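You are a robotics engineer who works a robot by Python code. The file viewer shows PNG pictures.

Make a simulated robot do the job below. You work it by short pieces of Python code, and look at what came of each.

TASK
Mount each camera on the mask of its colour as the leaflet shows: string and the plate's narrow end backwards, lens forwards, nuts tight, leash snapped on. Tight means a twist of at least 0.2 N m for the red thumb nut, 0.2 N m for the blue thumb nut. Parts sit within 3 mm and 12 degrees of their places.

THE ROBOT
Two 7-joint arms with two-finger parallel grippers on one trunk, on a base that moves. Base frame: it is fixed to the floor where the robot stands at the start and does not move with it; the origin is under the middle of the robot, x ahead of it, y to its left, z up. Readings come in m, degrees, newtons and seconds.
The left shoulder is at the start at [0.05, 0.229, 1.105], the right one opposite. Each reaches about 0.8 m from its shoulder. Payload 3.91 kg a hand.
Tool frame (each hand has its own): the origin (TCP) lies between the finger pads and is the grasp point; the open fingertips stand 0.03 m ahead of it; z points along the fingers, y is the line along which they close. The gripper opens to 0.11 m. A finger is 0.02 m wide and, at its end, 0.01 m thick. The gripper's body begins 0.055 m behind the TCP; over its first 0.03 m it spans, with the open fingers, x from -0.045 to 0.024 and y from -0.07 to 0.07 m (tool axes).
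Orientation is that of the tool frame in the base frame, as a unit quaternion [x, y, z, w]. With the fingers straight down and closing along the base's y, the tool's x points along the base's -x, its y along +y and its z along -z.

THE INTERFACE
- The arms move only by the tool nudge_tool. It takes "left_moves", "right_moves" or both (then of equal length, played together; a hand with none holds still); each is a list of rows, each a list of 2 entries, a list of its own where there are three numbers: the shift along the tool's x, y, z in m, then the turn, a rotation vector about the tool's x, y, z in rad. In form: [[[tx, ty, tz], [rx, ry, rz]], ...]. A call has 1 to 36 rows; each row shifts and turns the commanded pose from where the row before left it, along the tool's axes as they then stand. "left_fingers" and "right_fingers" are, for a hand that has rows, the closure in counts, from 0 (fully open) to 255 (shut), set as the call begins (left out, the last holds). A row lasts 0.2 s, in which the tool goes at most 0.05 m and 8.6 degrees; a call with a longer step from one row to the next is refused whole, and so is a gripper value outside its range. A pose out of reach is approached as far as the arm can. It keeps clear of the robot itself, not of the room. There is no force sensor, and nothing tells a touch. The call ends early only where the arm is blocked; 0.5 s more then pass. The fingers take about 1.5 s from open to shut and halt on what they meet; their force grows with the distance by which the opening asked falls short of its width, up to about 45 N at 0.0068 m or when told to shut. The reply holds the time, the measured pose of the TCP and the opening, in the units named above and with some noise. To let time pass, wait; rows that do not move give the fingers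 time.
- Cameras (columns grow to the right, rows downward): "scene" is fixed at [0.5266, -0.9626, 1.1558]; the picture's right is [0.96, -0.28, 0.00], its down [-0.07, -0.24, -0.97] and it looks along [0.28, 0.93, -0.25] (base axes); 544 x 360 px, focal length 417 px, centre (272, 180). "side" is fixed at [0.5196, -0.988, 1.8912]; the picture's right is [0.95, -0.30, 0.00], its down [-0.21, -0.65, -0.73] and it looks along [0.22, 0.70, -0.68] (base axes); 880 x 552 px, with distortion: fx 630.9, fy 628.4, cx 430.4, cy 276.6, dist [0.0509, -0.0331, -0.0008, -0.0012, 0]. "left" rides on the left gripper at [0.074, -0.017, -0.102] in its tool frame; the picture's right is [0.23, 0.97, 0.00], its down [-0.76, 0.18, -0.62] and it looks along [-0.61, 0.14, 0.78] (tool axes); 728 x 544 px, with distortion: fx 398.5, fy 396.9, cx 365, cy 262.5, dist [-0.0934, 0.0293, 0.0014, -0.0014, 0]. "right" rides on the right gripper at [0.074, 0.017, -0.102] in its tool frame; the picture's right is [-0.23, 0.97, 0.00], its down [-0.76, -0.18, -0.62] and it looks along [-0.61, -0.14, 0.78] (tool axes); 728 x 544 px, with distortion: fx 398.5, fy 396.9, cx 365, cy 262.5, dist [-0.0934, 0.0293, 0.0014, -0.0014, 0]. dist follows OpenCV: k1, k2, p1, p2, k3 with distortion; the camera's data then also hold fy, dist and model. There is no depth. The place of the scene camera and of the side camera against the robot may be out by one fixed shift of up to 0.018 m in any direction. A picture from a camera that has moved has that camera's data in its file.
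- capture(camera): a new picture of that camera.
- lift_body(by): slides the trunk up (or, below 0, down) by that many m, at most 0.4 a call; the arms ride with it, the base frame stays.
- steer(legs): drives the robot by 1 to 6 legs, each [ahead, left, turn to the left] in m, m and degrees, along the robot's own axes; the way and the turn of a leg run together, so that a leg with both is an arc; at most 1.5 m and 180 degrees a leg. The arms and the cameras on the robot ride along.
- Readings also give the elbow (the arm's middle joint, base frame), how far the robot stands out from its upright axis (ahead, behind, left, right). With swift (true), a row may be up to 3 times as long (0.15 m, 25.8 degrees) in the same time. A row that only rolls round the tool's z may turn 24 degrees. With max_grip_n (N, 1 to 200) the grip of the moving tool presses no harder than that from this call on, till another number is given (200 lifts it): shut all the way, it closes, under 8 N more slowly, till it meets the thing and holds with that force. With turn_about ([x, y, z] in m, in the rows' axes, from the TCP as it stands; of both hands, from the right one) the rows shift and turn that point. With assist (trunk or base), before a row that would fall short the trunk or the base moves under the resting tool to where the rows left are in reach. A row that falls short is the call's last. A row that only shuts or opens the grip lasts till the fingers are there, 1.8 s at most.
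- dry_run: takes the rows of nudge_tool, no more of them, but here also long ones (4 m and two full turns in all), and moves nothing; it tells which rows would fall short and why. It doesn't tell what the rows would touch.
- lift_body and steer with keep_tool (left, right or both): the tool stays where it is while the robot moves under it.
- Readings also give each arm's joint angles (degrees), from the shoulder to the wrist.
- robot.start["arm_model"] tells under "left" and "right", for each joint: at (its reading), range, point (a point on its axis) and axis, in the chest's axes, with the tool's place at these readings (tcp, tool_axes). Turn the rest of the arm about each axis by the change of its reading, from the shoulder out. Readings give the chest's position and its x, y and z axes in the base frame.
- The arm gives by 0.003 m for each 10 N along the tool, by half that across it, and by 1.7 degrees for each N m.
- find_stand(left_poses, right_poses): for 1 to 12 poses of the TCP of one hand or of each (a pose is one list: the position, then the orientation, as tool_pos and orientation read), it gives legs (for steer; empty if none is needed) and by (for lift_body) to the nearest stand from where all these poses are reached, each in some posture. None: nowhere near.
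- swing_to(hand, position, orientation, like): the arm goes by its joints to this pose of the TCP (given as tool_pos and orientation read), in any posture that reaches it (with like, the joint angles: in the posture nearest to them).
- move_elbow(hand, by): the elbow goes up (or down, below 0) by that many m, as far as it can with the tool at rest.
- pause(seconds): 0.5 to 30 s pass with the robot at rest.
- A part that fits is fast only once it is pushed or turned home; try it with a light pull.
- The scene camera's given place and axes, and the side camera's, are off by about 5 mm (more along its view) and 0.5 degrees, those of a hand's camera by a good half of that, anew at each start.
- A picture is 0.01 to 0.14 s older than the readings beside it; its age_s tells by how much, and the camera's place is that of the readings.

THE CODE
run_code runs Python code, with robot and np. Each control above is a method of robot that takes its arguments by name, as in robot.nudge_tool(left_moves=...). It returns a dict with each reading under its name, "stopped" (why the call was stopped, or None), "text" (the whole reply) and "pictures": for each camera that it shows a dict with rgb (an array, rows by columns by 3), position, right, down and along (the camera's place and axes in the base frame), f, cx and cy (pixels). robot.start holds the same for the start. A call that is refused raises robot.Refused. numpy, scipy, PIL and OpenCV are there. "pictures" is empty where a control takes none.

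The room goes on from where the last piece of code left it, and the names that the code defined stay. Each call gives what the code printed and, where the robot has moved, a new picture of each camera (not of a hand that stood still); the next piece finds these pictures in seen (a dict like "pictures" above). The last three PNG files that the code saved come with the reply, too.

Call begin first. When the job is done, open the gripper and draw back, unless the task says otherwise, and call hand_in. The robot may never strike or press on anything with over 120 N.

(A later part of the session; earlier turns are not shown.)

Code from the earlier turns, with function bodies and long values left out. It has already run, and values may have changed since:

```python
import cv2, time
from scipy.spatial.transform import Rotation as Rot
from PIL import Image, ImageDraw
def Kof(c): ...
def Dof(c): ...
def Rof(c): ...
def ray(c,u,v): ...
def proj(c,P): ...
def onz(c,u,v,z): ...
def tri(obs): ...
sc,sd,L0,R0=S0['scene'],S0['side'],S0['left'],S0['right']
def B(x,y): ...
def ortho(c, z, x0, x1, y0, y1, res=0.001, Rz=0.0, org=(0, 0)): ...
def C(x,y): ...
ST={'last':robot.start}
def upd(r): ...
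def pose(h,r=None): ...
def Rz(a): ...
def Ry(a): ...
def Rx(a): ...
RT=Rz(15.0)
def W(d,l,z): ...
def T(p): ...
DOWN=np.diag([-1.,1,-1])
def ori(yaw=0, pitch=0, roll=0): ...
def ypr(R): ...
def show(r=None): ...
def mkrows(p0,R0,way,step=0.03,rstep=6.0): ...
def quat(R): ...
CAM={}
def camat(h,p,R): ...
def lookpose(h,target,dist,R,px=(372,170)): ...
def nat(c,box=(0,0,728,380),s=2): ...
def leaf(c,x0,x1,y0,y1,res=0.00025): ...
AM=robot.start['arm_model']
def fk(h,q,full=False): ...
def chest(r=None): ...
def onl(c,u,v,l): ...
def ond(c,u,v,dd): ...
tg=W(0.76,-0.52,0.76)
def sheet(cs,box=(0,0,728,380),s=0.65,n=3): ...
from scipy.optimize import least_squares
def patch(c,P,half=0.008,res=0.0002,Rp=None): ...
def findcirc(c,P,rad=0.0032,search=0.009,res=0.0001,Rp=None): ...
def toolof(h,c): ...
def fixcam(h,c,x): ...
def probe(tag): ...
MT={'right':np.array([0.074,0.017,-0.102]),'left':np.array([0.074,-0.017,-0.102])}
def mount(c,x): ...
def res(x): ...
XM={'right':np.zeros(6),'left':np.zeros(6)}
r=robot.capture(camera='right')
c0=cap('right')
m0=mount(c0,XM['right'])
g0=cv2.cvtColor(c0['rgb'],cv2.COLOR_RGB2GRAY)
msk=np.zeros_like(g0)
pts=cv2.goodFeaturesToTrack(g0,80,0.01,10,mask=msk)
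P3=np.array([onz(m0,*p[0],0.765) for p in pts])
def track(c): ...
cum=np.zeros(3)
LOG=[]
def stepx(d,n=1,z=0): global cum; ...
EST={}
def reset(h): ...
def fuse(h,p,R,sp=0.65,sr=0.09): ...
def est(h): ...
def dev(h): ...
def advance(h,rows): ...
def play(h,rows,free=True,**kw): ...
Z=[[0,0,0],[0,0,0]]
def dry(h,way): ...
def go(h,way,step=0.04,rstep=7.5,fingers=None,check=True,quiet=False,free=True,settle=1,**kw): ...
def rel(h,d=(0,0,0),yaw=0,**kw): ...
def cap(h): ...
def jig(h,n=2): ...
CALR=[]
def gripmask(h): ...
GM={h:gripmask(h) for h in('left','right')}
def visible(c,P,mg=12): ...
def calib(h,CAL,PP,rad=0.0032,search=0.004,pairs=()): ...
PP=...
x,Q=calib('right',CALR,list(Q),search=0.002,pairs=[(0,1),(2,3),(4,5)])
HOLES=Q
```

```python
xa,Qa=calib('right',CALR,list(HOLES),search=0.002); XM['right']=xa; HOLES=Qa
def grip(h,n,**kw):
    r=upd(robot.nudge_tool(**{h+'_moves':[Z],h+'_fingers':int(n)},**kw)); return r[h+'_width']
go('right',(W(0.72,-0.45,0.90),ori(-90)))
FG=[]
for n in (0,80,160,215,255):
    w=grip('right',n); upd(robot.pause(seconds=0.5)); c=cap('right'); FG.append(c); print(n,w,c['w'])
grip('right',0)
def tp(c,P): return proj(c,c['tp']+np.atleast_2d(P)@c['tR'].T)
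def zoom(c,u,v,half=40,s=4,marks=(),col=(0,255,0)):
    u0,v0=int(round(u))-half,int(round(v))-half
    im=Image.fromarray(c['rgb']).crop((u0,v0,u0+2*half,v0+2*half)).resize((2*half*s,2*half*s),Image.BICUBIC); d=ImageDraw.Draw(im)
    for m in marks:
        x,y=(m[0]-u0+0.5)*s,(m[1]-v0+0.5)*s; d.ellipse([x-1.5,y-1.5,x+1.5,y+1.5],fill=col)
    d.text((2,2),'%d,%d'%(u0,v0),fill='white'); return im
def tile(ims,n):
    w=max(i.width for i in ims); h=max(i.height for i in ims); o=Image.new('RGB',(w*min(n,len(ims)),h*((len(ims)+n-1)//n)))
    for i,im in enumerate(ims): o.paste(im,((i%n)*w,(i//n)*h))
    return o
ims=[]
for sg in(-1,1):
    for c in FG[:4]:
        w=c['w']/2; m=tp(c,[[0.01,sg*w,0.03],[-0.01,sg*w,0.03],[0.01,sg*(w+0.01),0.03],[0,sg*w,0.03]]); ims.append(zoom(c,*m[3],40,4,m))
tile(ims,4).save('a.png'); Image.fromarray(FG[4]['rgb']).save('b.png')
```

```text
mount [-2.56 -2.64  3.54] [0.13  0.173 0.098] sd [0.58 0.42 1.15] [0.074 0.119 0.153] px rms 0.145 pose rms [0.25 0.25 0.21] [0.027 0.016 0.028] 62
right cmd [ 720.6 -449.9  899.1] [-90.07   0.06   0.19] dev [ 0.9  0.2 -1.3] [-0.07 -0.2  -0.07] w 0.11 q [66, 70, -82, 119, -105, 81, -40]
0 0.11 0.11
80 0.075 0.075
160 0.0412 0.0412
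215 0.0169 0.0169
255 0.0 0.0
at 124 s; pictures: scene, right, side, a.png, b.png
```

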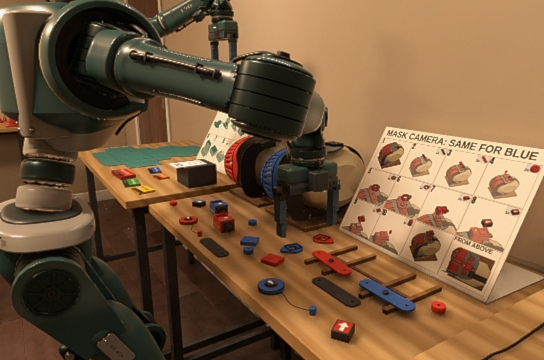

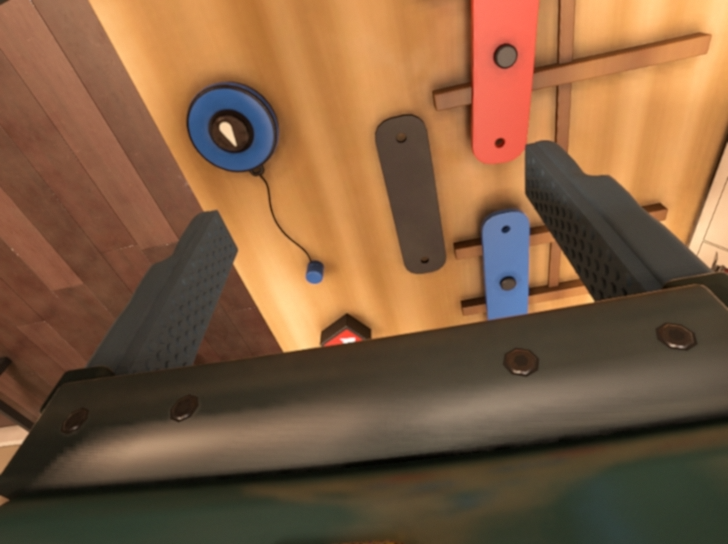

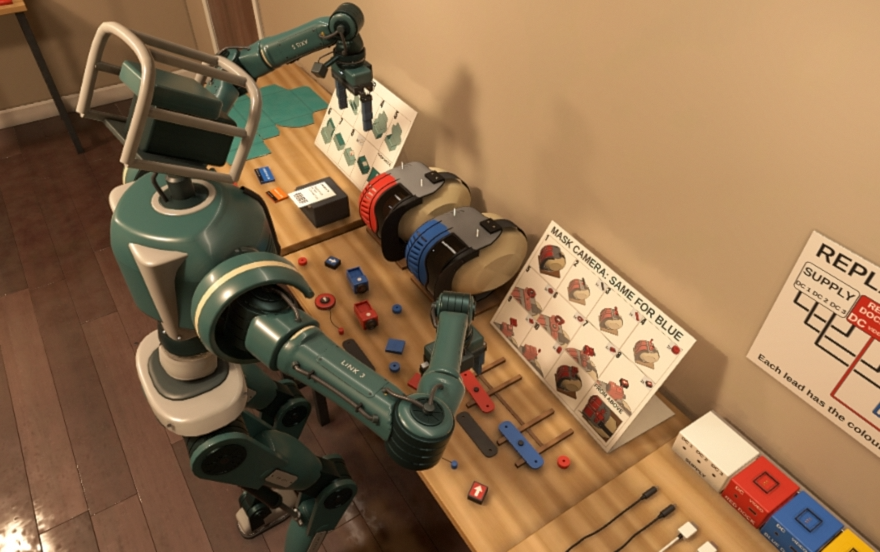

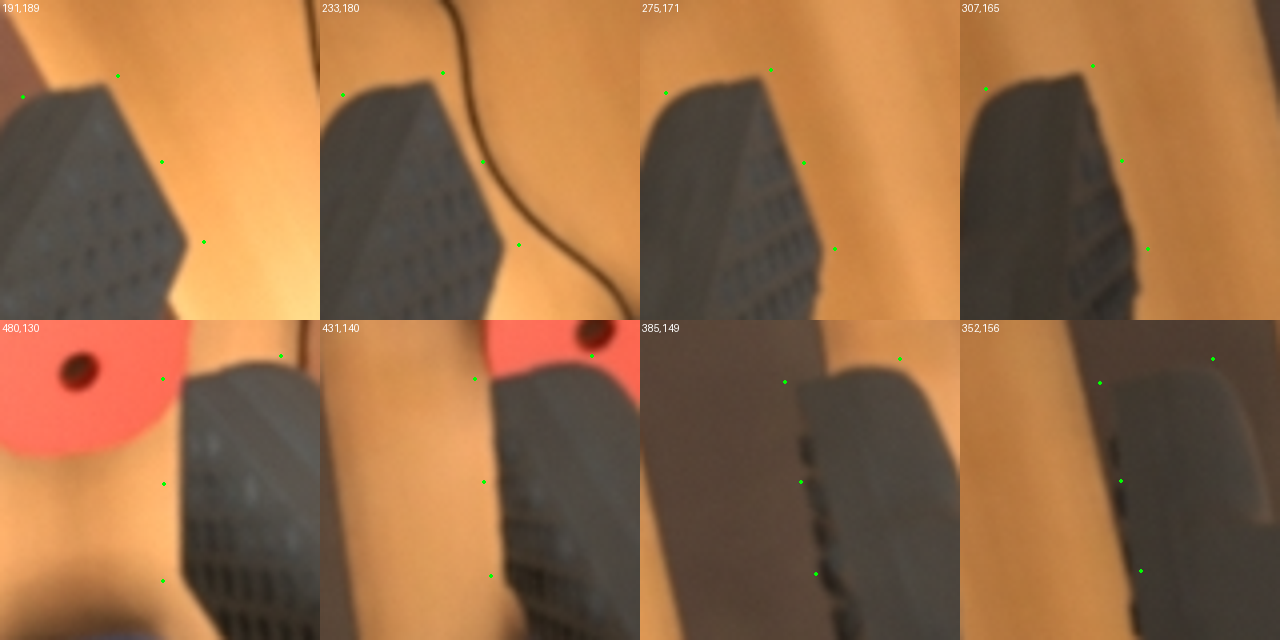

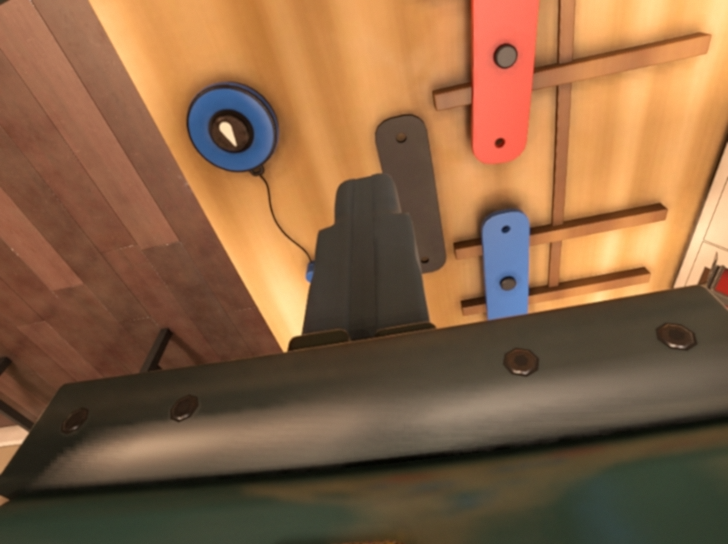

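```python
print('legs',T(onz(sd,297,418,0)),T(onz(sd,324,423,0)))
s2=seen['side']; 
Image.fromarray(s2['rgb']).crop((130,330,420,552)).resize((870,666),Image.LANCZOS).save('a.png')
print('foot',T(onz(s2,240,530,0.02)),'Lknee',onl(s2,320,430,-0.05),'Rknee',onl(s2,355,492,-0.28))
def ik(h,p,R,q0,cp,cR,it=200,nom=None):
    p=cR.T@(p-cp); R=cR.T@R; q=np.array(q0,float); lo,hi=np.array(AM[h]['range']).T
    for i in range(it):
        P,Rt,pts,ax=fk(h,q,True); e=np.r_[p-P,0.2*Rot.from_matrix(R@Rt.T).as_rotvec()]
        if np.linalg.norm(e)<2e-4: break
        J=np.vstack([np.cross(ax,P-pts).T,0.2*ax.T])
        dq=J.T@np.linalg.solve(J@J.T+1e-4*np.eye(6),e*min(1,0.05/np.linalg.norm(e)))
        q=np.clip(q+np.degrees(dq),lo+1,hi-1)
    return q,np.linalg.norm(e)
for bd,bl,cz in [(0.40,0.0,1.19),(0.42,-0.05,1.19),(0.42,0.0,1.25)]:
    print('stand',bd,bl,cz)
    for nm,t,yaws in [('blue',(0.959,-0.139,1.0),(-90,-180,-270)),('blue back',(1.06,-0.139,0.98),(-90,)),('blue hi',(0.959,-0.139,1.1),(-90,)),('bbar',(0.797,-0.59,0.79),(-90,)),('pad2',(0.738,-0.517,0.79),(-90,)),('batt',(0.714,0.128,0.79),(-90,))]:
        for y in yaws:
            q0=[80,50,-95,90,-95,80,-130-y]; q,e=ik('right',W(*t),ori(y),q0,W(bd,bl,cz),RT); print('  ',nm,y,q.round(),round(e*1000,1))
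```

```text
legs [0.5502 0.2527 0.    ] [0.6208 0.1821 0.    ]
foot [ 0.2412 -0.0375  0.02  ] Lknee [ 0.537  -0.05    0.3228] Rknee [ 0.5305 -0.28    0.333 ]
stand 0.4 0.0 1.19
   blue -90 [ 90.  25. -90.  72. -90.  90. -43.] 0.0
   blue -180 [ 90.  25. -90.  72. -90.  90.  47.] 0.0
   blue -270 [ 90.  25. -90.  72. -90.  90. 137.] 0.0
   blue back -90 [ 88.  -2. -90.  13. -90.  88. -75.] 6.3
   blue hi -90 [ 99.  24. -86.  69. -85. 100. -44.] 0.0
   bbar -90 [  64.   72.  -98.   62.  -81.   58. -102.] 0.1
   pad2 -90 [  66.   83. -103.   90.  -94.   53.  -81.] 0.1
   batt -90 [  64.   -9. -103.   81. -115.   78.    5.] 0.1
stand 0.42 -0.05 1.19
   blue -90 [ 90.  21. -90.  75. -90.  90. -36.] 0.0
   blue -180 [ 90.  21. -90.  75. -90.  90.  54.] 0.0
   blue -270 [ 90.  21. -90.  75. -90.  90. 144.] 0.0
   blue back -90 [ 88.  -3. -90.  22. -90.  88. -66.] 0.1
   blue hi -90 [ 99.  19. -86.  72. -84.  99. -37.] 0.0
   bbar -90 [  66.   77. -100.   79.  -89.   55.  -88.] 0.1
   pad2 -90 [  65.   85. -104.  102. -102.   53.  -68.] 0.0
   batt -90 [  62.  -18. -104.   71. -114.   78.    5.] 0.2
stand 0.42 0.0 1.25
   blue -90 [ 85.  28. -92.  78. -94.  84. -40.] 0.0
   blue -180 [ 85.  28. -92.  77. -94.  84.  50.] 0.0
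   blue -270 [ 85.  28. -92.  77. -94.  84. 140.] 0.0
   blue back -90 [ 83.   5. -92.  27. -91.  82. -67.] 0.0
   blue hi -90 [ 94.  28. -88.  78. -88.  94. -40.] 0.0
   bbar -90 [  56.   68.  -99.   56.  -76.   49. -106.] 0.0
   pad2 -90 [  58.   78. -106.   85.  -94.   42.  -81.] 0.1
   batt -90 [  56.  -10. -107.   75. -121.   73.    4.] 0.0
at 124 s; pictures: a.png
```

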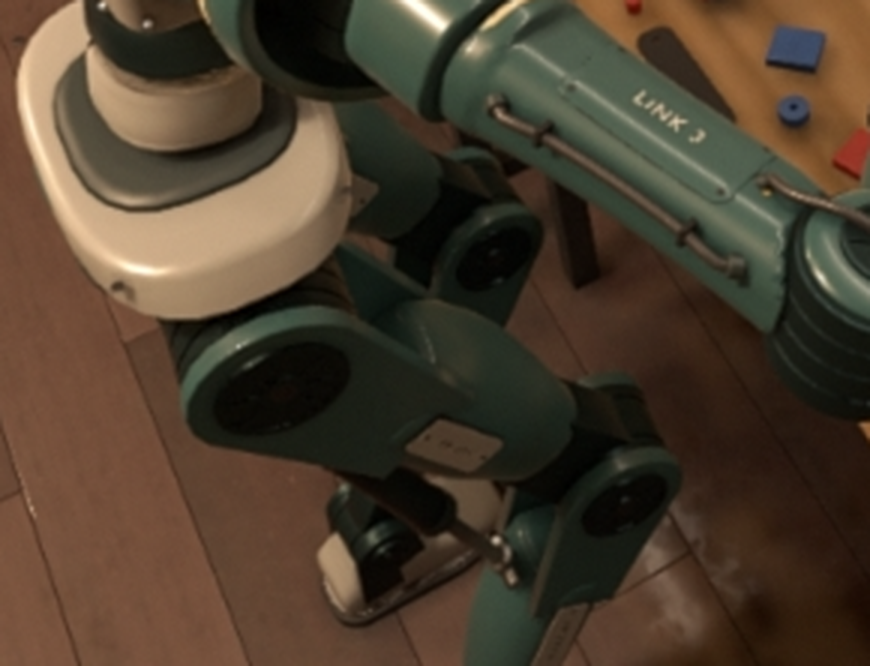

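```python
def stand(d,l,head=0,**kw):
    r=ST['last']; cp,cR=chest(); hd=np.degrees(np.arctan2(cR[1,0],cR[0,0])); v=Rz(hd).T@(W(d,l,0)-np.array([cp[0],cp[1],0]))
    dh=15+head-hd; legs=[]
    if np.hypot(v[0],v[1])>0.004: legs.append([float(v[0]),float(v[1]),0])
    if abs(dh)>1: legs.append([0,0,float(dh)])
    r=upd(robot.steer(legs=legs,**kw)); upd(robot.pause(seconds=0.5)); reset('left'); reset('right'); cp,cR=chest()
    print('chest',T(cp),'head',round(np.degrees(np.arctan2(cR[1,0],cR[0,0]))-15,1),'hands',T(pose('left')[0]),T(pose('right')[0]))
    if r.get('stopped'): raise RuntimeError('steer stopped')
go('right',(W(0.70,-0.40,1.10),ori(-90)))
go('left',(W(0.68,0.16,1.15),ori(45)))
stand(0.44,-0.10)
MB=W(0.959,-0.139,0.965)
VB=[]
for yaw,tx,ty,dist,px in [(-90,0,0,0.2,(375,170)),(-90,0,-25,0.2,(375,170)),(-45,0,-10,0.2,(375,170)),(-135,0,-10,0.2,(375,170)),(-180,0,0,0.2,(375,170))]:
    R=ori(yaw)@Rx(tx)@Ry(ty); p=lookpose('right',MB,dist,R,px); print(T(p))
    if p[2]<1.03: p[2]=1.03
    try: go('right',(p,R))
    except RuntimeError as e:
        if 'stopped' in str(e): raise
        continue
    cap('right'); VB.append(jig('right',1))
sheet(VB,s=1,n=2).save('a.png')
```

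```text
right cmd [ 700.5 -400.5 1100.3] [-90.1    0.03  -0.17] dev [ 0.3 -0.3  0.2] [-0.01  0.08 -0.04] w 0.1099 q [90, 63, -68, 124, -77, 108, -27]
left cmd [ 680.7  159.7 1151.2] [45.   -0.09 -0.15] dev [ 0.3 -0.1  0.5] [-0.05 -0.01  0.  ] w 0.1099 q [119, 73, -91, 121, -68, 108, -83]
STOPPED: stopped in leg 1: the robot was blocked (the scanner: something stands in the base's way); the commanded pose is now the measured one
chest [ 0.4279 -0.1052  1.1877] head 0.3 hands [0.7626 0.2045 1.1494] [ 0.7827 -0.3557  1.0995]
Traceback (most recent call last):
  File "code22", line 12, in <module>
    stand(0.44,-0.10)
    ~~~~~^^^^^^^^^^^^
  File "code22", line 9, in stand
    if r.get('stopped'): raise RuntimeError('steer stopped')
                         ^^^^^^^^^^^^^^^^^^^^^^^^^^^^^^^^^^^
RuntimeError: steer stopped
at 133 s; pictures: scene, right, left, side
```

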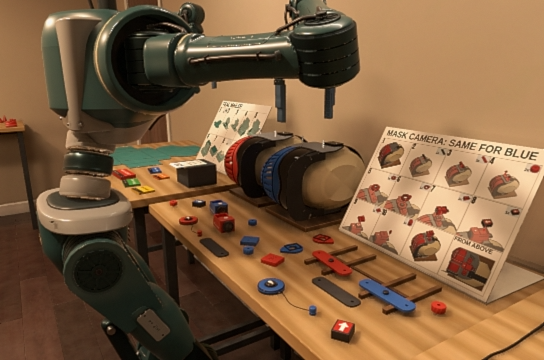

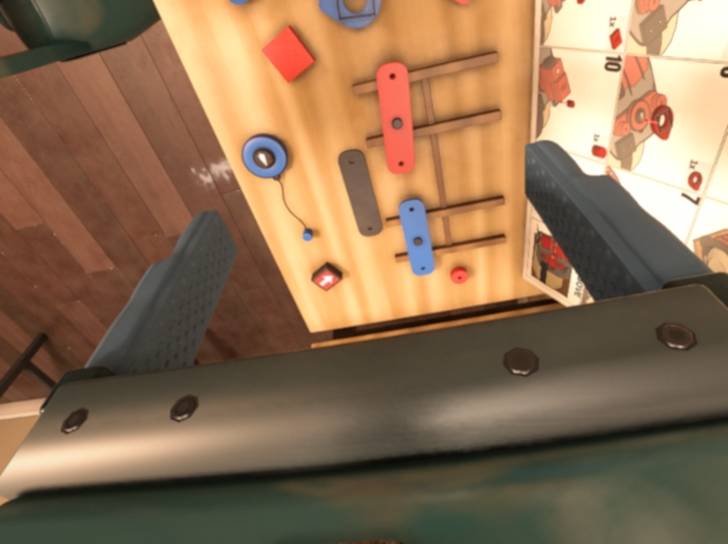

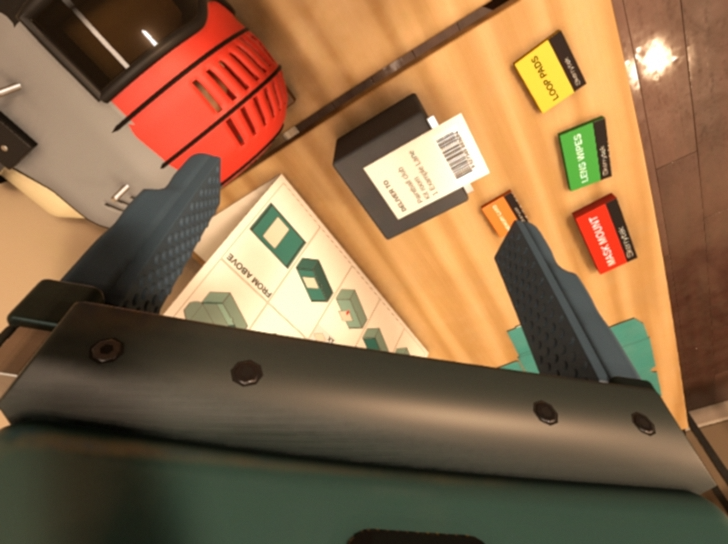

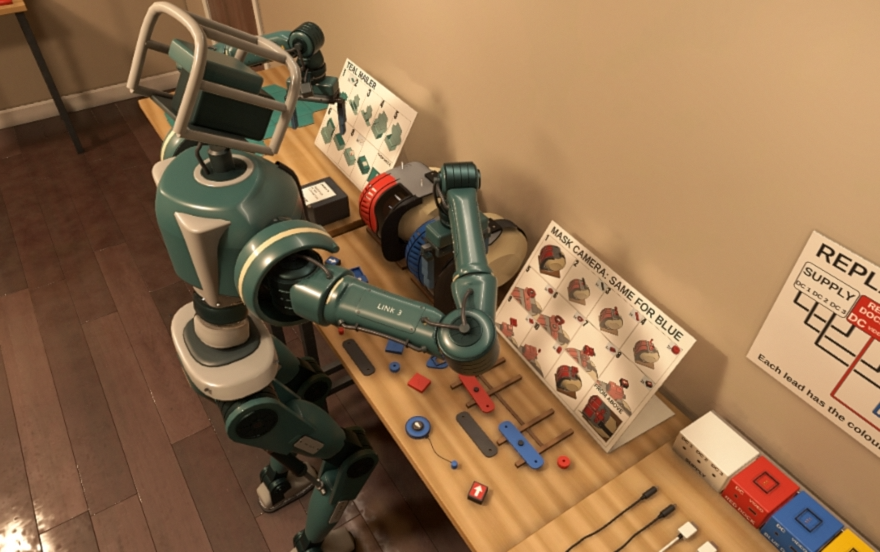

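```python
MB=W(0.959,-0.139,0.965)
VB=[]
for yaw,tx,ty,dist,px in [(-90,0,0,0.2,(375,170)),(-90,0,-25,0.22,(375,170)),(-45,0,-15,0.21,(375,170)),(-135,0,-10,0.2,(375,170)),(-180,0,0,0.2,(375,170))]:
    R=ori(yaw)@Rx(tx)@Ry(ty); p=lookpose('right',MB,dist,R,px); print(T(p))
    if p[2]<1.03: p[2]=1.03
    try: go('right',(p,R))
    except RuntimeError as e:
        if 'stopped' in str(e): raise
        continue
    cap('right'); VB.append(jig('right',1))
sheet(VB,s=1,n=2).save('a.png')
```

```text
[ 0.9551 -0.1265  1.0447]
right cmd [ 955.  -126.  1043.8] [-90.11   0.13  -0.02] dev [-0.   0.1 -0.2] [-0.03  0.   -0.02] w 0.1099 q [91, 11, -83, 71, -91, 97, -30]
[ 0.9565 -0.0787  1.0447]
right cmd [ 956.8  -78.6 1044.6] [-89.91  24.86  -0.03] dev [ 0.8  0.2 -0.5] [0.23 0.05 0.13] w 0.1099 q [97, -15, -98, 41, -92, 109, -37]
[ 0.9291 -0.1136  1.0464]
right cmd [ 928.7 -114.1 1046.9] [-44.96  15.28  -0.08] dev [-1.  -1.1  1.4] [-0.2  -0.12  0.01] w 0.1099 q [102, 8, -97, 81, -92, 94, -63]
[ 0.9747 -0.1177  1.0413]
right cmd [ 975.  -117.5 1041.2] [-135.1    10.06    0.02] dev [ 0.4  0.3 -0.2] [-0.01  0.01 -0.02] w 0.1099 q [97, -1, -95, 48, -81, 101, 4]
[ 0.9715 -0.1351  1.0447]
right cmd [ 971.5 -135.1 1044.3] [-179.9     0.01    0.06] dev [ 0.2 -0.2 -0.9] [-0.05  0.01  0.08] w 0.1099 q [98, 10, -94, 66, -82, 91, 55]
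at 150 s; pictures: scene, right, side, a.png
```

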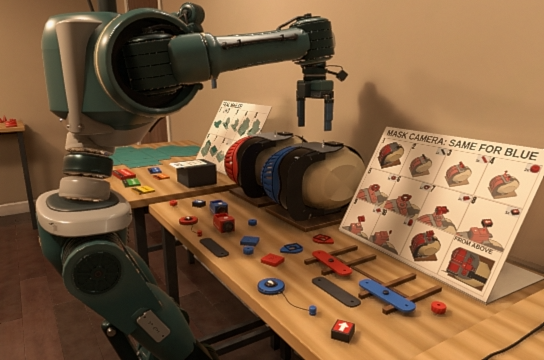

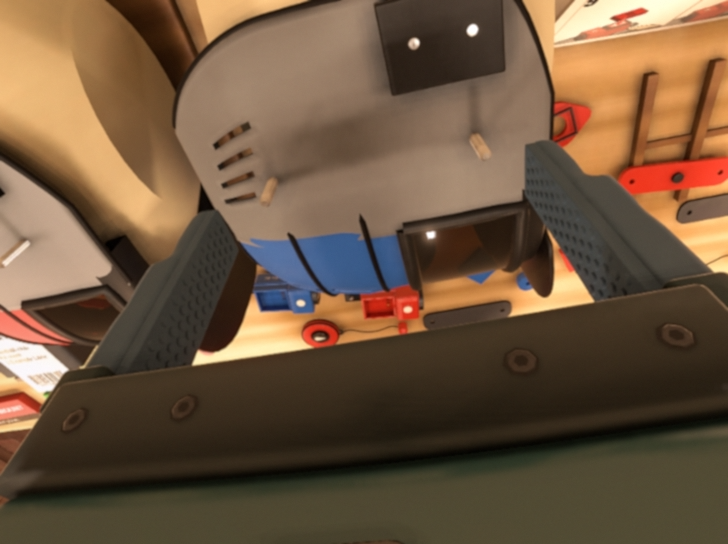

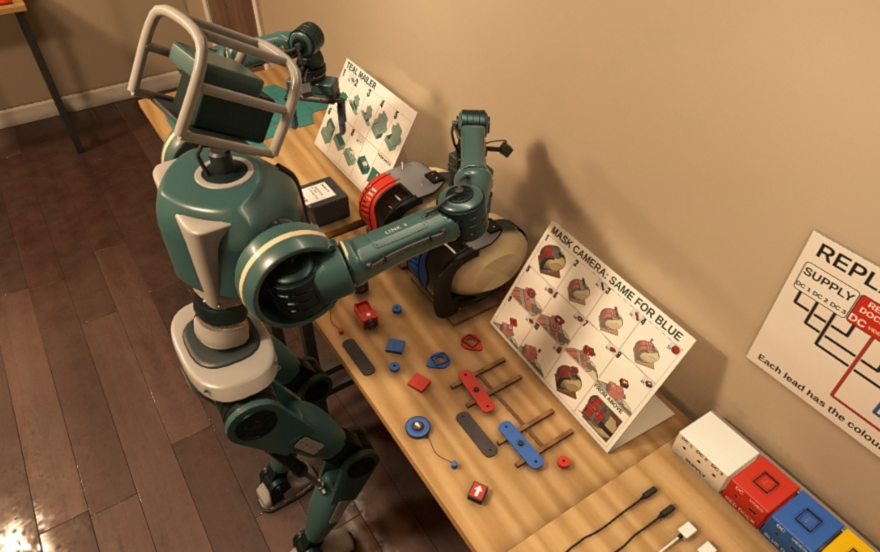

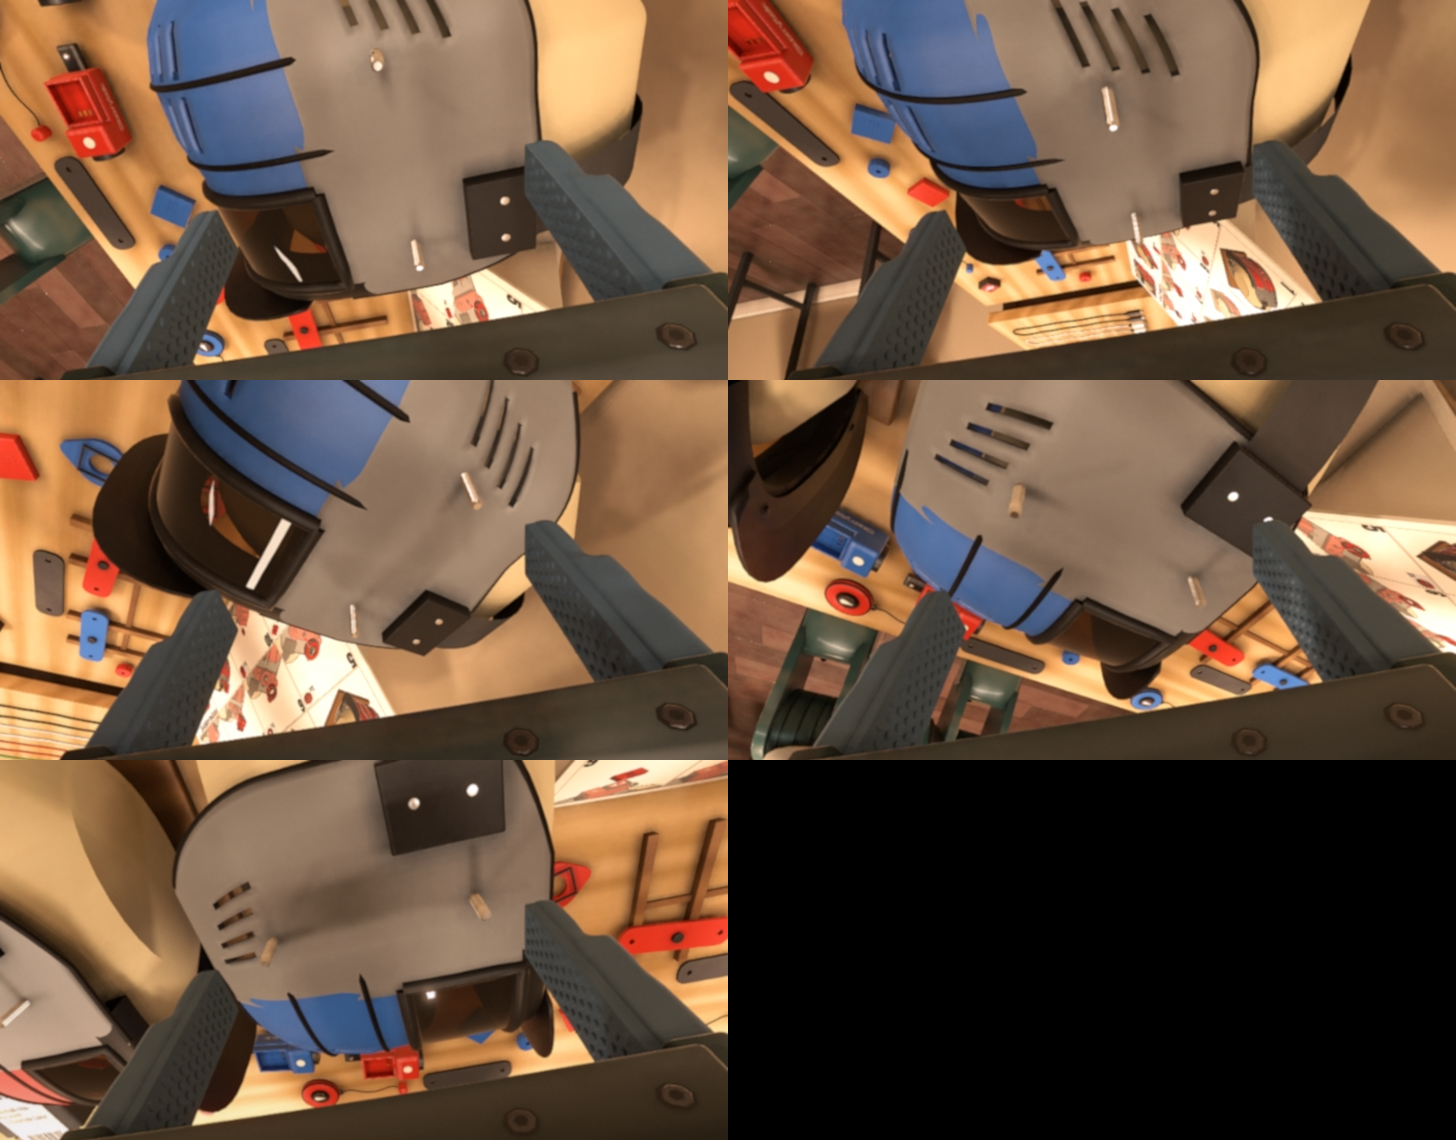

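```python
A,eA=tri([(VB[0],377,65),(VB[1],385,127),(VB[2],477,126),(VB[3],287,134)]); Bq,eB=tri([(VB[0],420,267),(VB[1],410,241),(VB[2],354,255),(VB[3],474,224)])
print(T(A),eA,T(Bq),eB,np.linalg.norm(A-Bq))
def ring(P,r,n=16,Rp=np.eye(3)): 
    th=np.linspace(0,2*np.pi,n,endpoint=False); return np.array(P)+r*np.stack([np.cos(th),np.sin(th),0*th],1)@Rp.T
ims=[]
for P in(A,Bq):
    for c in VB: 
        m=proj(c,[P,P-[0,0,0.02]]); ims.append(zoom(c,*m.mean(0),28,5,m))
tile(ims,5).save('a.png')
```

```text
[ 0.9675 -0.0868  0.9885] [1.2, 0.8, 0.7, 1.1] [ 0.9682 -0.1842  0.987 ] [0.8, 1.8, 1.4, 0.4] 0.09742508689517992
at 150 s; pictures: a.png
```

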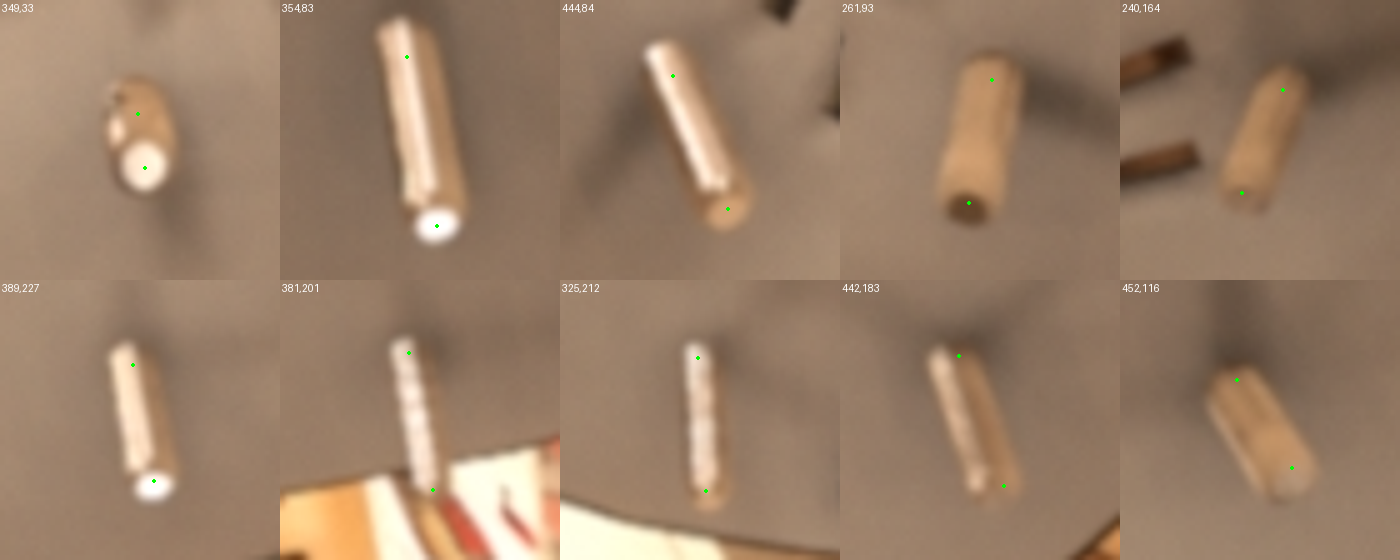

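```python
A,eA=tri([(VB[0],377.5,65.9),(VB[1],384.9,127.5),(VB[2],476.9,125.7),(VB[3],285.9,134.1),(VB[4],264.7,202.9)])
Bq,eB=tri([(VB[0],419.3,267.7),(VB[2],354.1,255.3),(VB[3],474.1,224.5),(VB[4],486.1,155.5)])
print(T(A),eA,T(Bq),eB,np.linalg.norm(A-Bq))
def blob(c,u,v,half=8,bright=True):
    g=c['rgb'].astype(float).mean(2); u0,v0=int(round(u)),int(round(v)); p=g[v0-half:v0+half+1,u0-half:u0+half+1]
    if not bright: p=-p
    b=np.median(np.r_[p[0],p[-1],p[:,0],p[:,-1]]); w=np.clip((p-b)/(p.max()-b)-0.25,0,0.3); yy,xx=np.mgrid[-half:half+1,-half:half+1]
    return u0+(w*xx).sum()/w.sum(),v0+(w*yy).sum()/w.sum()
r1,e1=tri([(VB[0],*blob(VB[0],505,201)),(VB[1],*blob(VB[1],486,192)),(VB[2],*blob(VB[2],439,241)),(VB[3],*blob(VB[3],505,116)),(VB[4],*blob(VB[4],414,43,10))])
r2,e2=tri([(VB[0],*blob(VB[0],506,238)),(VB[1],*blob(VB[1],485,213,6)),(VB[2],*blob(VB[2],416,262)),(VB[4],*blob(VB[4],472,30,10))])
print('rivets',T(r1),e1,T(r2),e2)
M={'blue':dict(A=A,B=Bq,r1=r1,r2=r2)}
pd=(HOLES[4]+HOLES[5])/2; v=T(HOLES[4]-HOLES[5]); ang=np.degrees(np.arctan2(v[1],v[0])); print(T(pd),ang)
go('right',[(W(0.85,-0.3,1.08),ori(-120)),(W(0.745,-0.50,0.95),ori(ang-180)),(pd+[0,0,0.06],ori(ang-180))],fingers=135)
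c=jig('right',1)
h1=findcirc(c,HOLES[4],search=0.004); h2=findcirc(c,HOLES[5],search=0.004); print(T(h1[0]),T(h2[0]),T(HOLES[4]),T(HOLES[5]))
im=Image.fromarray(patch(c,pd,0.075,0.0002)[0]); im.save('a.png')
```

```text
[ 0.9673 -0.0868  0.9886] [0.5, 0.8, 0.3, 0.5, 0.7] [ 0.9681 -0.1838  0.9884] [0.0, 0.2, 0.8, 0.9] 0.09697183968424951
rivets [ 1.0141 -0.162   0.976 ] [0.3, 0.6, 0.4, 0.6, 0.7] [ 1.0144 -0.1842  0.976 ] [0.3, 0.5, 0.3, 1.0]
[ 0.7382 -0.5174  0.7634] 90.38371039796769
right cmd [ 739.2 -515.8  823.4] [-89.57  -0.17  -0.13] dev [0.1 0.1 0. ] [0.01 0.01 0.  ] w 0.0521 q [71, 87, -105, 115, -107, 60, -58]
[ 0.738  -0.4685  0.7634] [ 0.7388 -0.5652  0.7633] [ 0.7379 -0.4691  0.7634] [ 0.7385 -0.5657  0.7633]
at 155 s; pictures: scene, right, side, a.png
```

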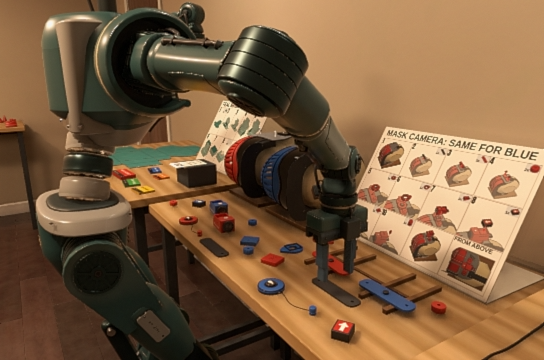

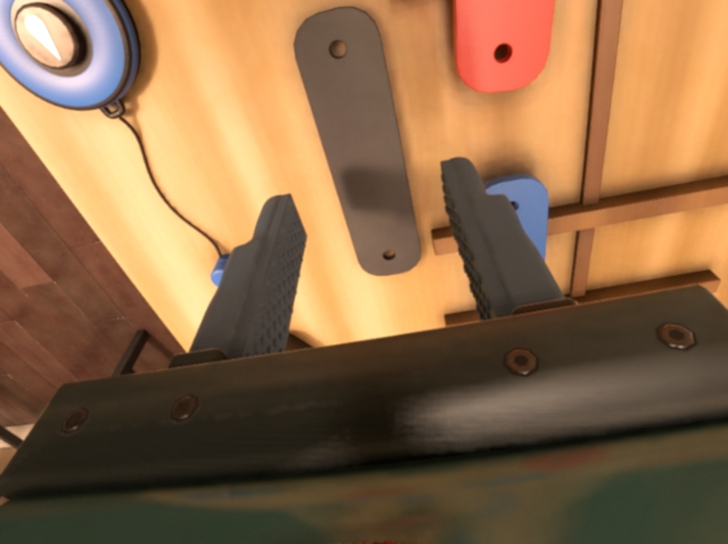

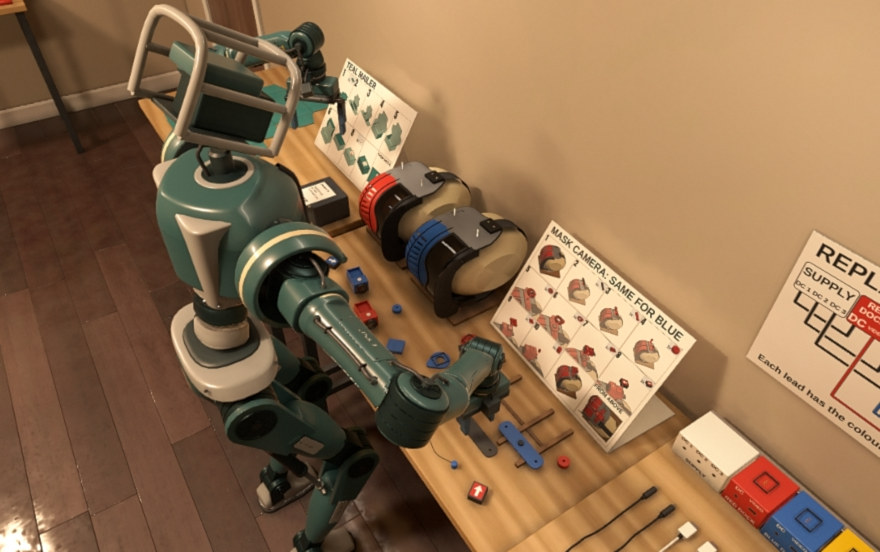

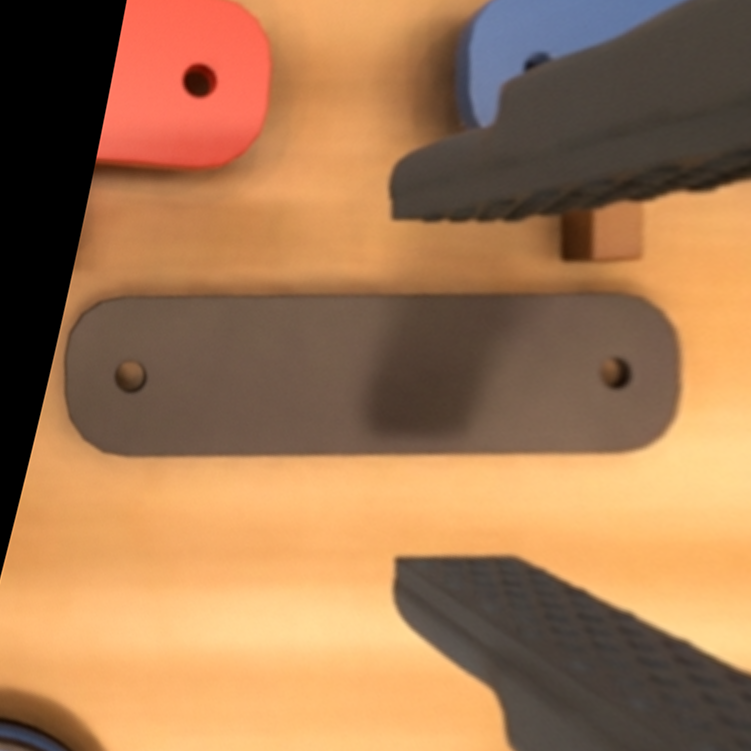

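```python
def cnt(w): return int(round(np.clip(255*(1-w/0.110),0,255)))
def visdev(c,Ps,uvs):
    # shift of the true tool from c['tp'], from known points
    def f(x):
        d=dict(c); d['position']=c['position']+x; return (proj(d,Ps)-np.array(uvs)).ravel()
    s=least_squares(f,np.zeros(3),x_scale=0.001); return s.x,s.fun
HP=[h1[0],h2[0]]; pd=(HP[0]+HP[1])/2
go('right',(np.r_[pd[:2],0.797],ori(ang-180)),fingers=cnt(0.044),step=0.015)
for z in (0.794,0.792,0.791,0.790,0.789):
    p,R=est('right'); EST['right']['fresh']=False
    go('right',(np.r_[p[:2],z],R),free=False,check=False,quiet=True)
    EST['right']['free']=True; c=cap('right')
    uv=[proj(c,findcirc(c,P,search=0.004)[0])[0] for P in HP]; x,f=visdev(c,HP,uv); print(z,'vis',(1000*T(x)).round(2),f.round(2),'read dev',dev('right')[0].round(1))
```

```text
right cmd [ 738.3 -516.7  797. ] [-89.62  -0.01   0.08] dev [-0.4  0.4 -0.1] [ 0.02 -0.33 -0.01] w 0.0439 q [68, 84, -107, 112, -109, 56, -56]
0.794 vis [-0.06  0.33 -1.22] [-0.06  0.02  0.09 -0.02] read dev [-0.6  0.6 -0.4]
0.792 vis [-1.14  0.7  -1.32] [-0.16  0.04  0.24 -0.06] read dev [-1.9  0.5 -1.3]
0.791 vis [-1.18  0.85 -1.18] [-0.14  0.04  0.2  -0.05] read dev [-1.3  1.5 -0.6]
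0.79 vis [-1.25  0.83 -0.24] [-0.16  0.04  0.23 -0.06] read dev [-1.3  1.5  0.4]
0.789 vis [-1.22  0.78  0.68] [-0.05  0.01  0.07 -0.02] read dev [-1.2  1.5  1.4]
at 158 s; pictures: scene, right, side
```

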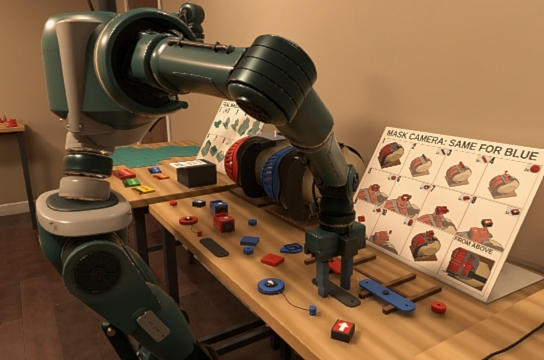

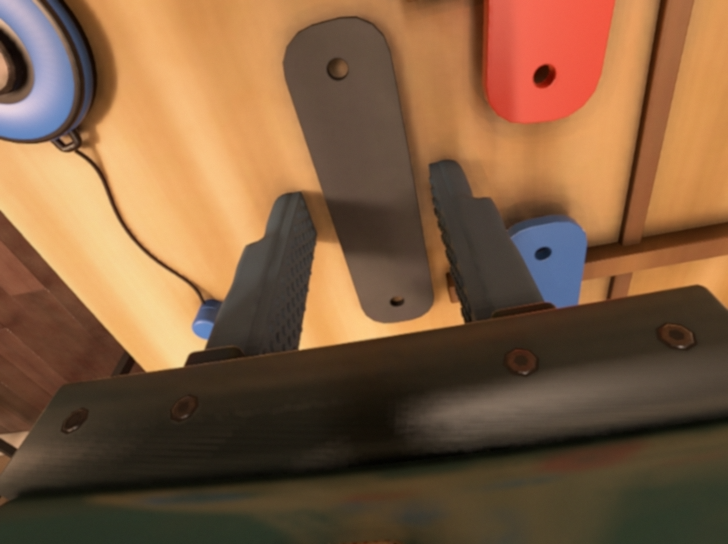

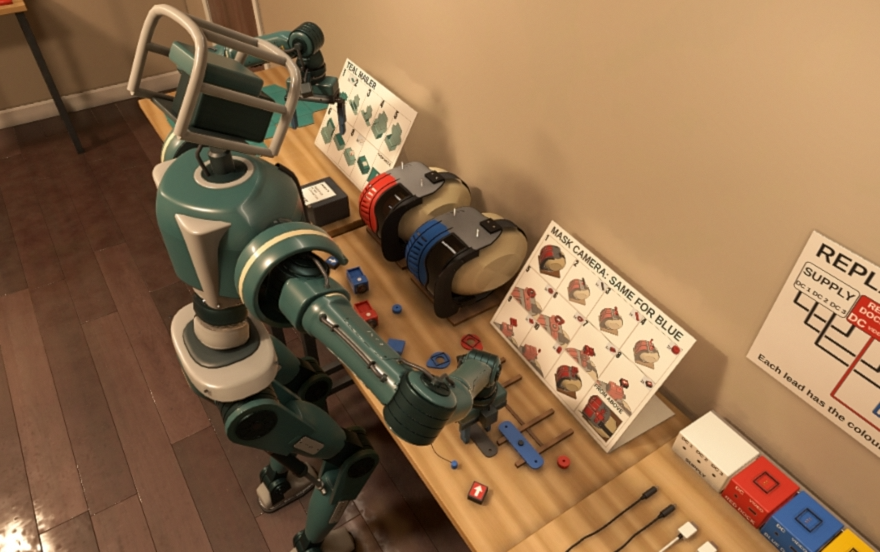

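```python
ZT=0.760
rel('right',(0.8,-0.5,2.2),free=False)
w=grip('right',255,max_grip_n=20); print('w',w)
upd(robot.pause(seconds=0.5)); print(ST['last']['right_width'])
rel('right',(0,0,8),step=0.004); c=cap('right')
rel('right',(0,0,50),step=0.02); c=cap('right')
def inhand(c,P0t,**kw):
    Pw,s,v=findcirc(c,c['tp']+c['tR']@np.array(P0t),Rp=c['tR']@DOWN,**kw); return c['tR'].T@(Pw-c['tp']),v
hh=[inhand(c,[sx*0.0485,0,0.0266],search=0.004) for sx in(1,-1)]; print([h[0]*1000 for h in hh],np.linalg.norm(hh[0][0]-hh[1][0]))
tile([Image.fromarray(h[1]) for h in hh],2).save('a.png')
```

```text
right cmd [ 739.1 -517.2  791.2] [-89.62  -0.01   0.08] dev [-0.9  1.  -0.8] [ 0.04 -0.17  0.06] w 0.0444 q [67, 84, -107, 112, -110, 55, -56]
w 0.0311
0.0311
right cmd [ 738.8 -517.6  799.1] [-89.61  -0.01   0.12] dev [-0.8 -1.  -0.4] [ 0.03 -0.13  0.04] w 0.0311 q [68, 85, -106, 112, -109, 56, -56]
right cmd [ 738.9 -517.7  848.8] [-89.59  -0.03   0.15] dev [ 0.4  0.8 -0.9] [ 0.02 -0.1   0.11] w 0.0311 q [72, 90, -101, 118, -105, 64, -58]
[array([48.175, -0.   , 26.6  ]), array([-48.375,   0.05 ,  26.6  ])] 0.09655001294666436
at 163 s; pictures: scene, right, side, a.png
```

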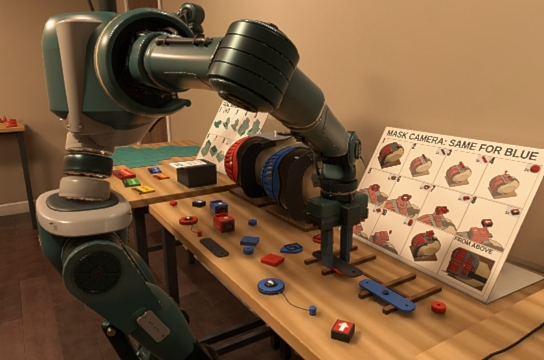

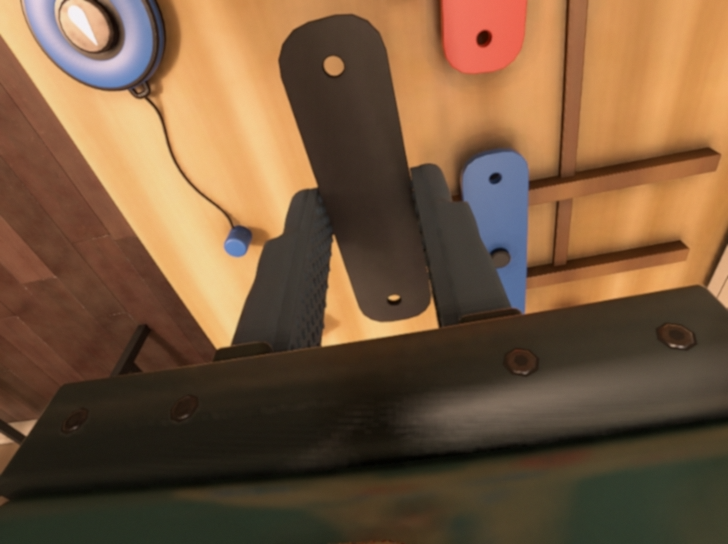

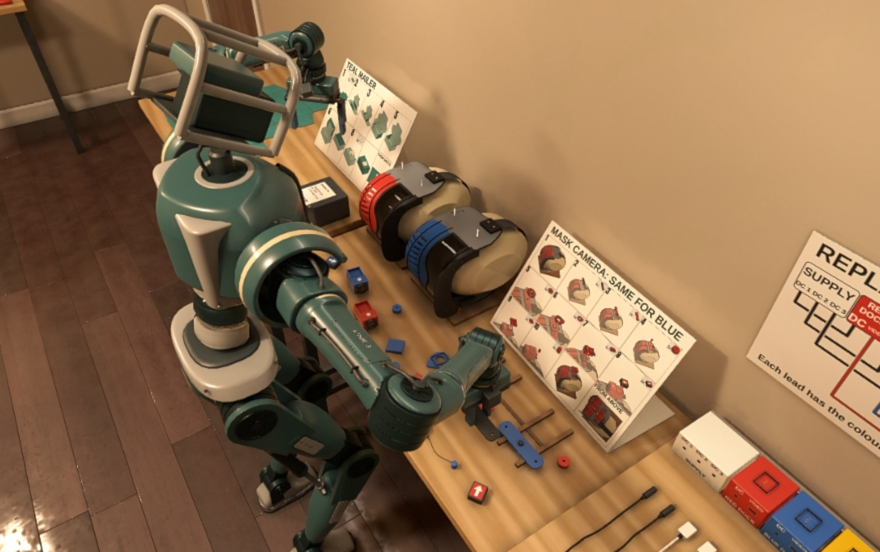

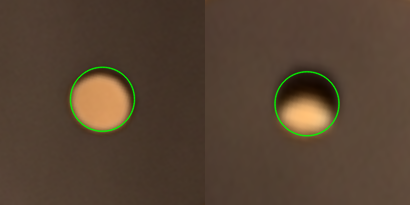

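```python
mb=M['blue']; cen=(mb['A']+mb['B'])/2; v=T(mb['A']-mb['B']); angB=np.degrees(np.arctan2(v[1],v[0])); print(T(cen),angB)
Rb=ori(angB-180)
go('right',[(W(0.75,-0.48,1.0),ori(-90)),(W(0.80,-0.35,1.07),ori(-90)),(cen+W(-0.026,0,0.06),Rb)])
go('right',(cen+W(-0.026,0,0.034),Rb),step=0.01)
c=jig('right',1)
ims=[zoom(c,*proj(c,P)[0],20,7,proj(c,P)) for P in (mb['A'],mb['B'],mb['r1'],mb['r2'])]
tile(ims,4).save('a.png')
```

```text
[ 0.9677 -0.1353  0.9885] 90.453802412323
right cmd [ 942.4 -134.3 1045.8] [-89.71   0.15  -0.02] dev [ 0.1  0.1 -0.2] [-0.01  0.   -0.01] w 0.0311 q [93, 14, -85, 75, -88, 96, -28]
right cmd [ 941.7 -135.6 1022.5] [-89.63   0.15  -0.1 ] dev [-0.  -0.3 -0. ] [-0.15  0.1  -0.09] w 0.0311 q [91, 14, -86, 76, -90, 94, -28]
at 169 s; pictures: scene, right, side, a.png
```

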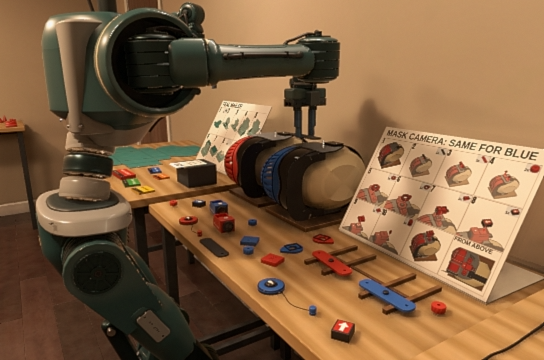

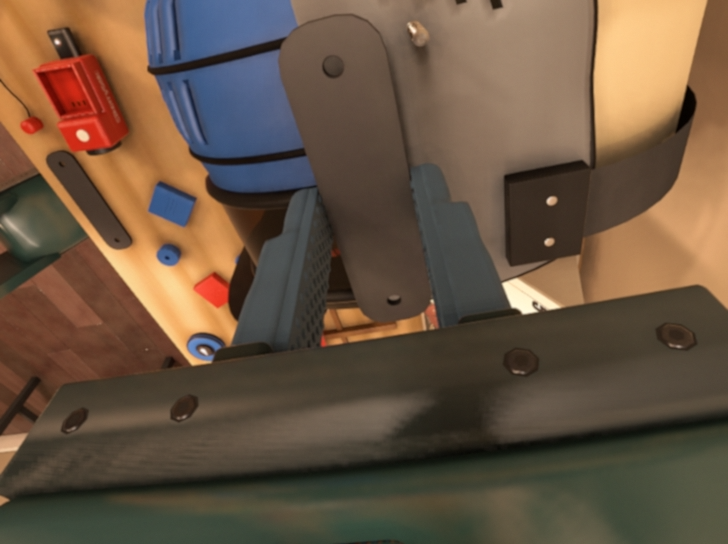

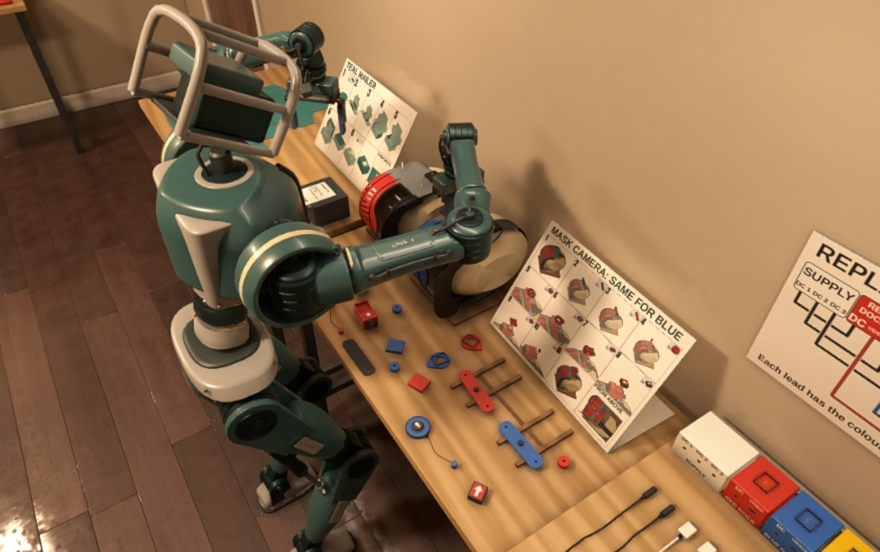

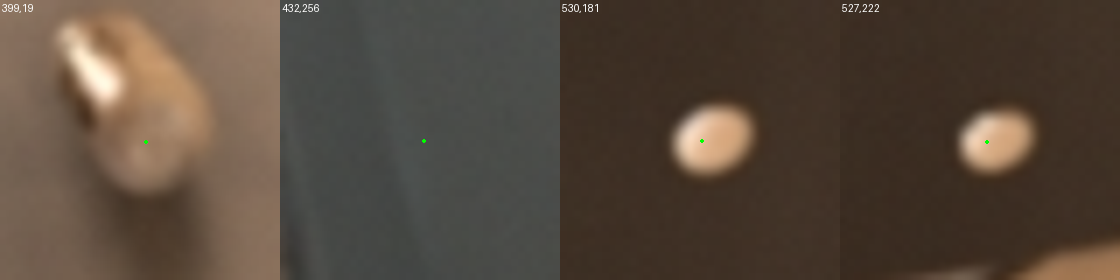

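```python
go('right',(cen+W(0,0,0.032),Rb),step=0.01)
c=cap('right')
def rivdev(c,m):
    Ps=[m[k] for k in('r1','r2')]; out=[]
    for P in Ps:
        u=proj(c,P)[0]; b=blob(c,*u,half=10); b=blob(c,*b,half=10); out.append((1000*T(onz(c,*b,P[2])-P))[:2].round(2).tolist())
    return out
print('rivets seen-mapped',rivdev(c,mb))
ims=[zoom(c,*proj(c,P)[0],20,7,proj(c,P)) for P in (mb['A'],mb['B'],mb['r1'],mb['r2'])]
tile(ims,4).save('a.png')
```

```text
right cmd [ 967.7 -135.3 1020.6] [-89.48  -0.03   0.  ] dev [ 0.1 -0.   0.3] [ 0.13 -0.02  0.32] w 0.0311 q [91, 12, -86, 68, -90, 94, -34]
rivets seen-mapped [[0.24, -0.46], [0.98, -0.41]]
at 170 s; pictures: scene, right, side, a.png
```

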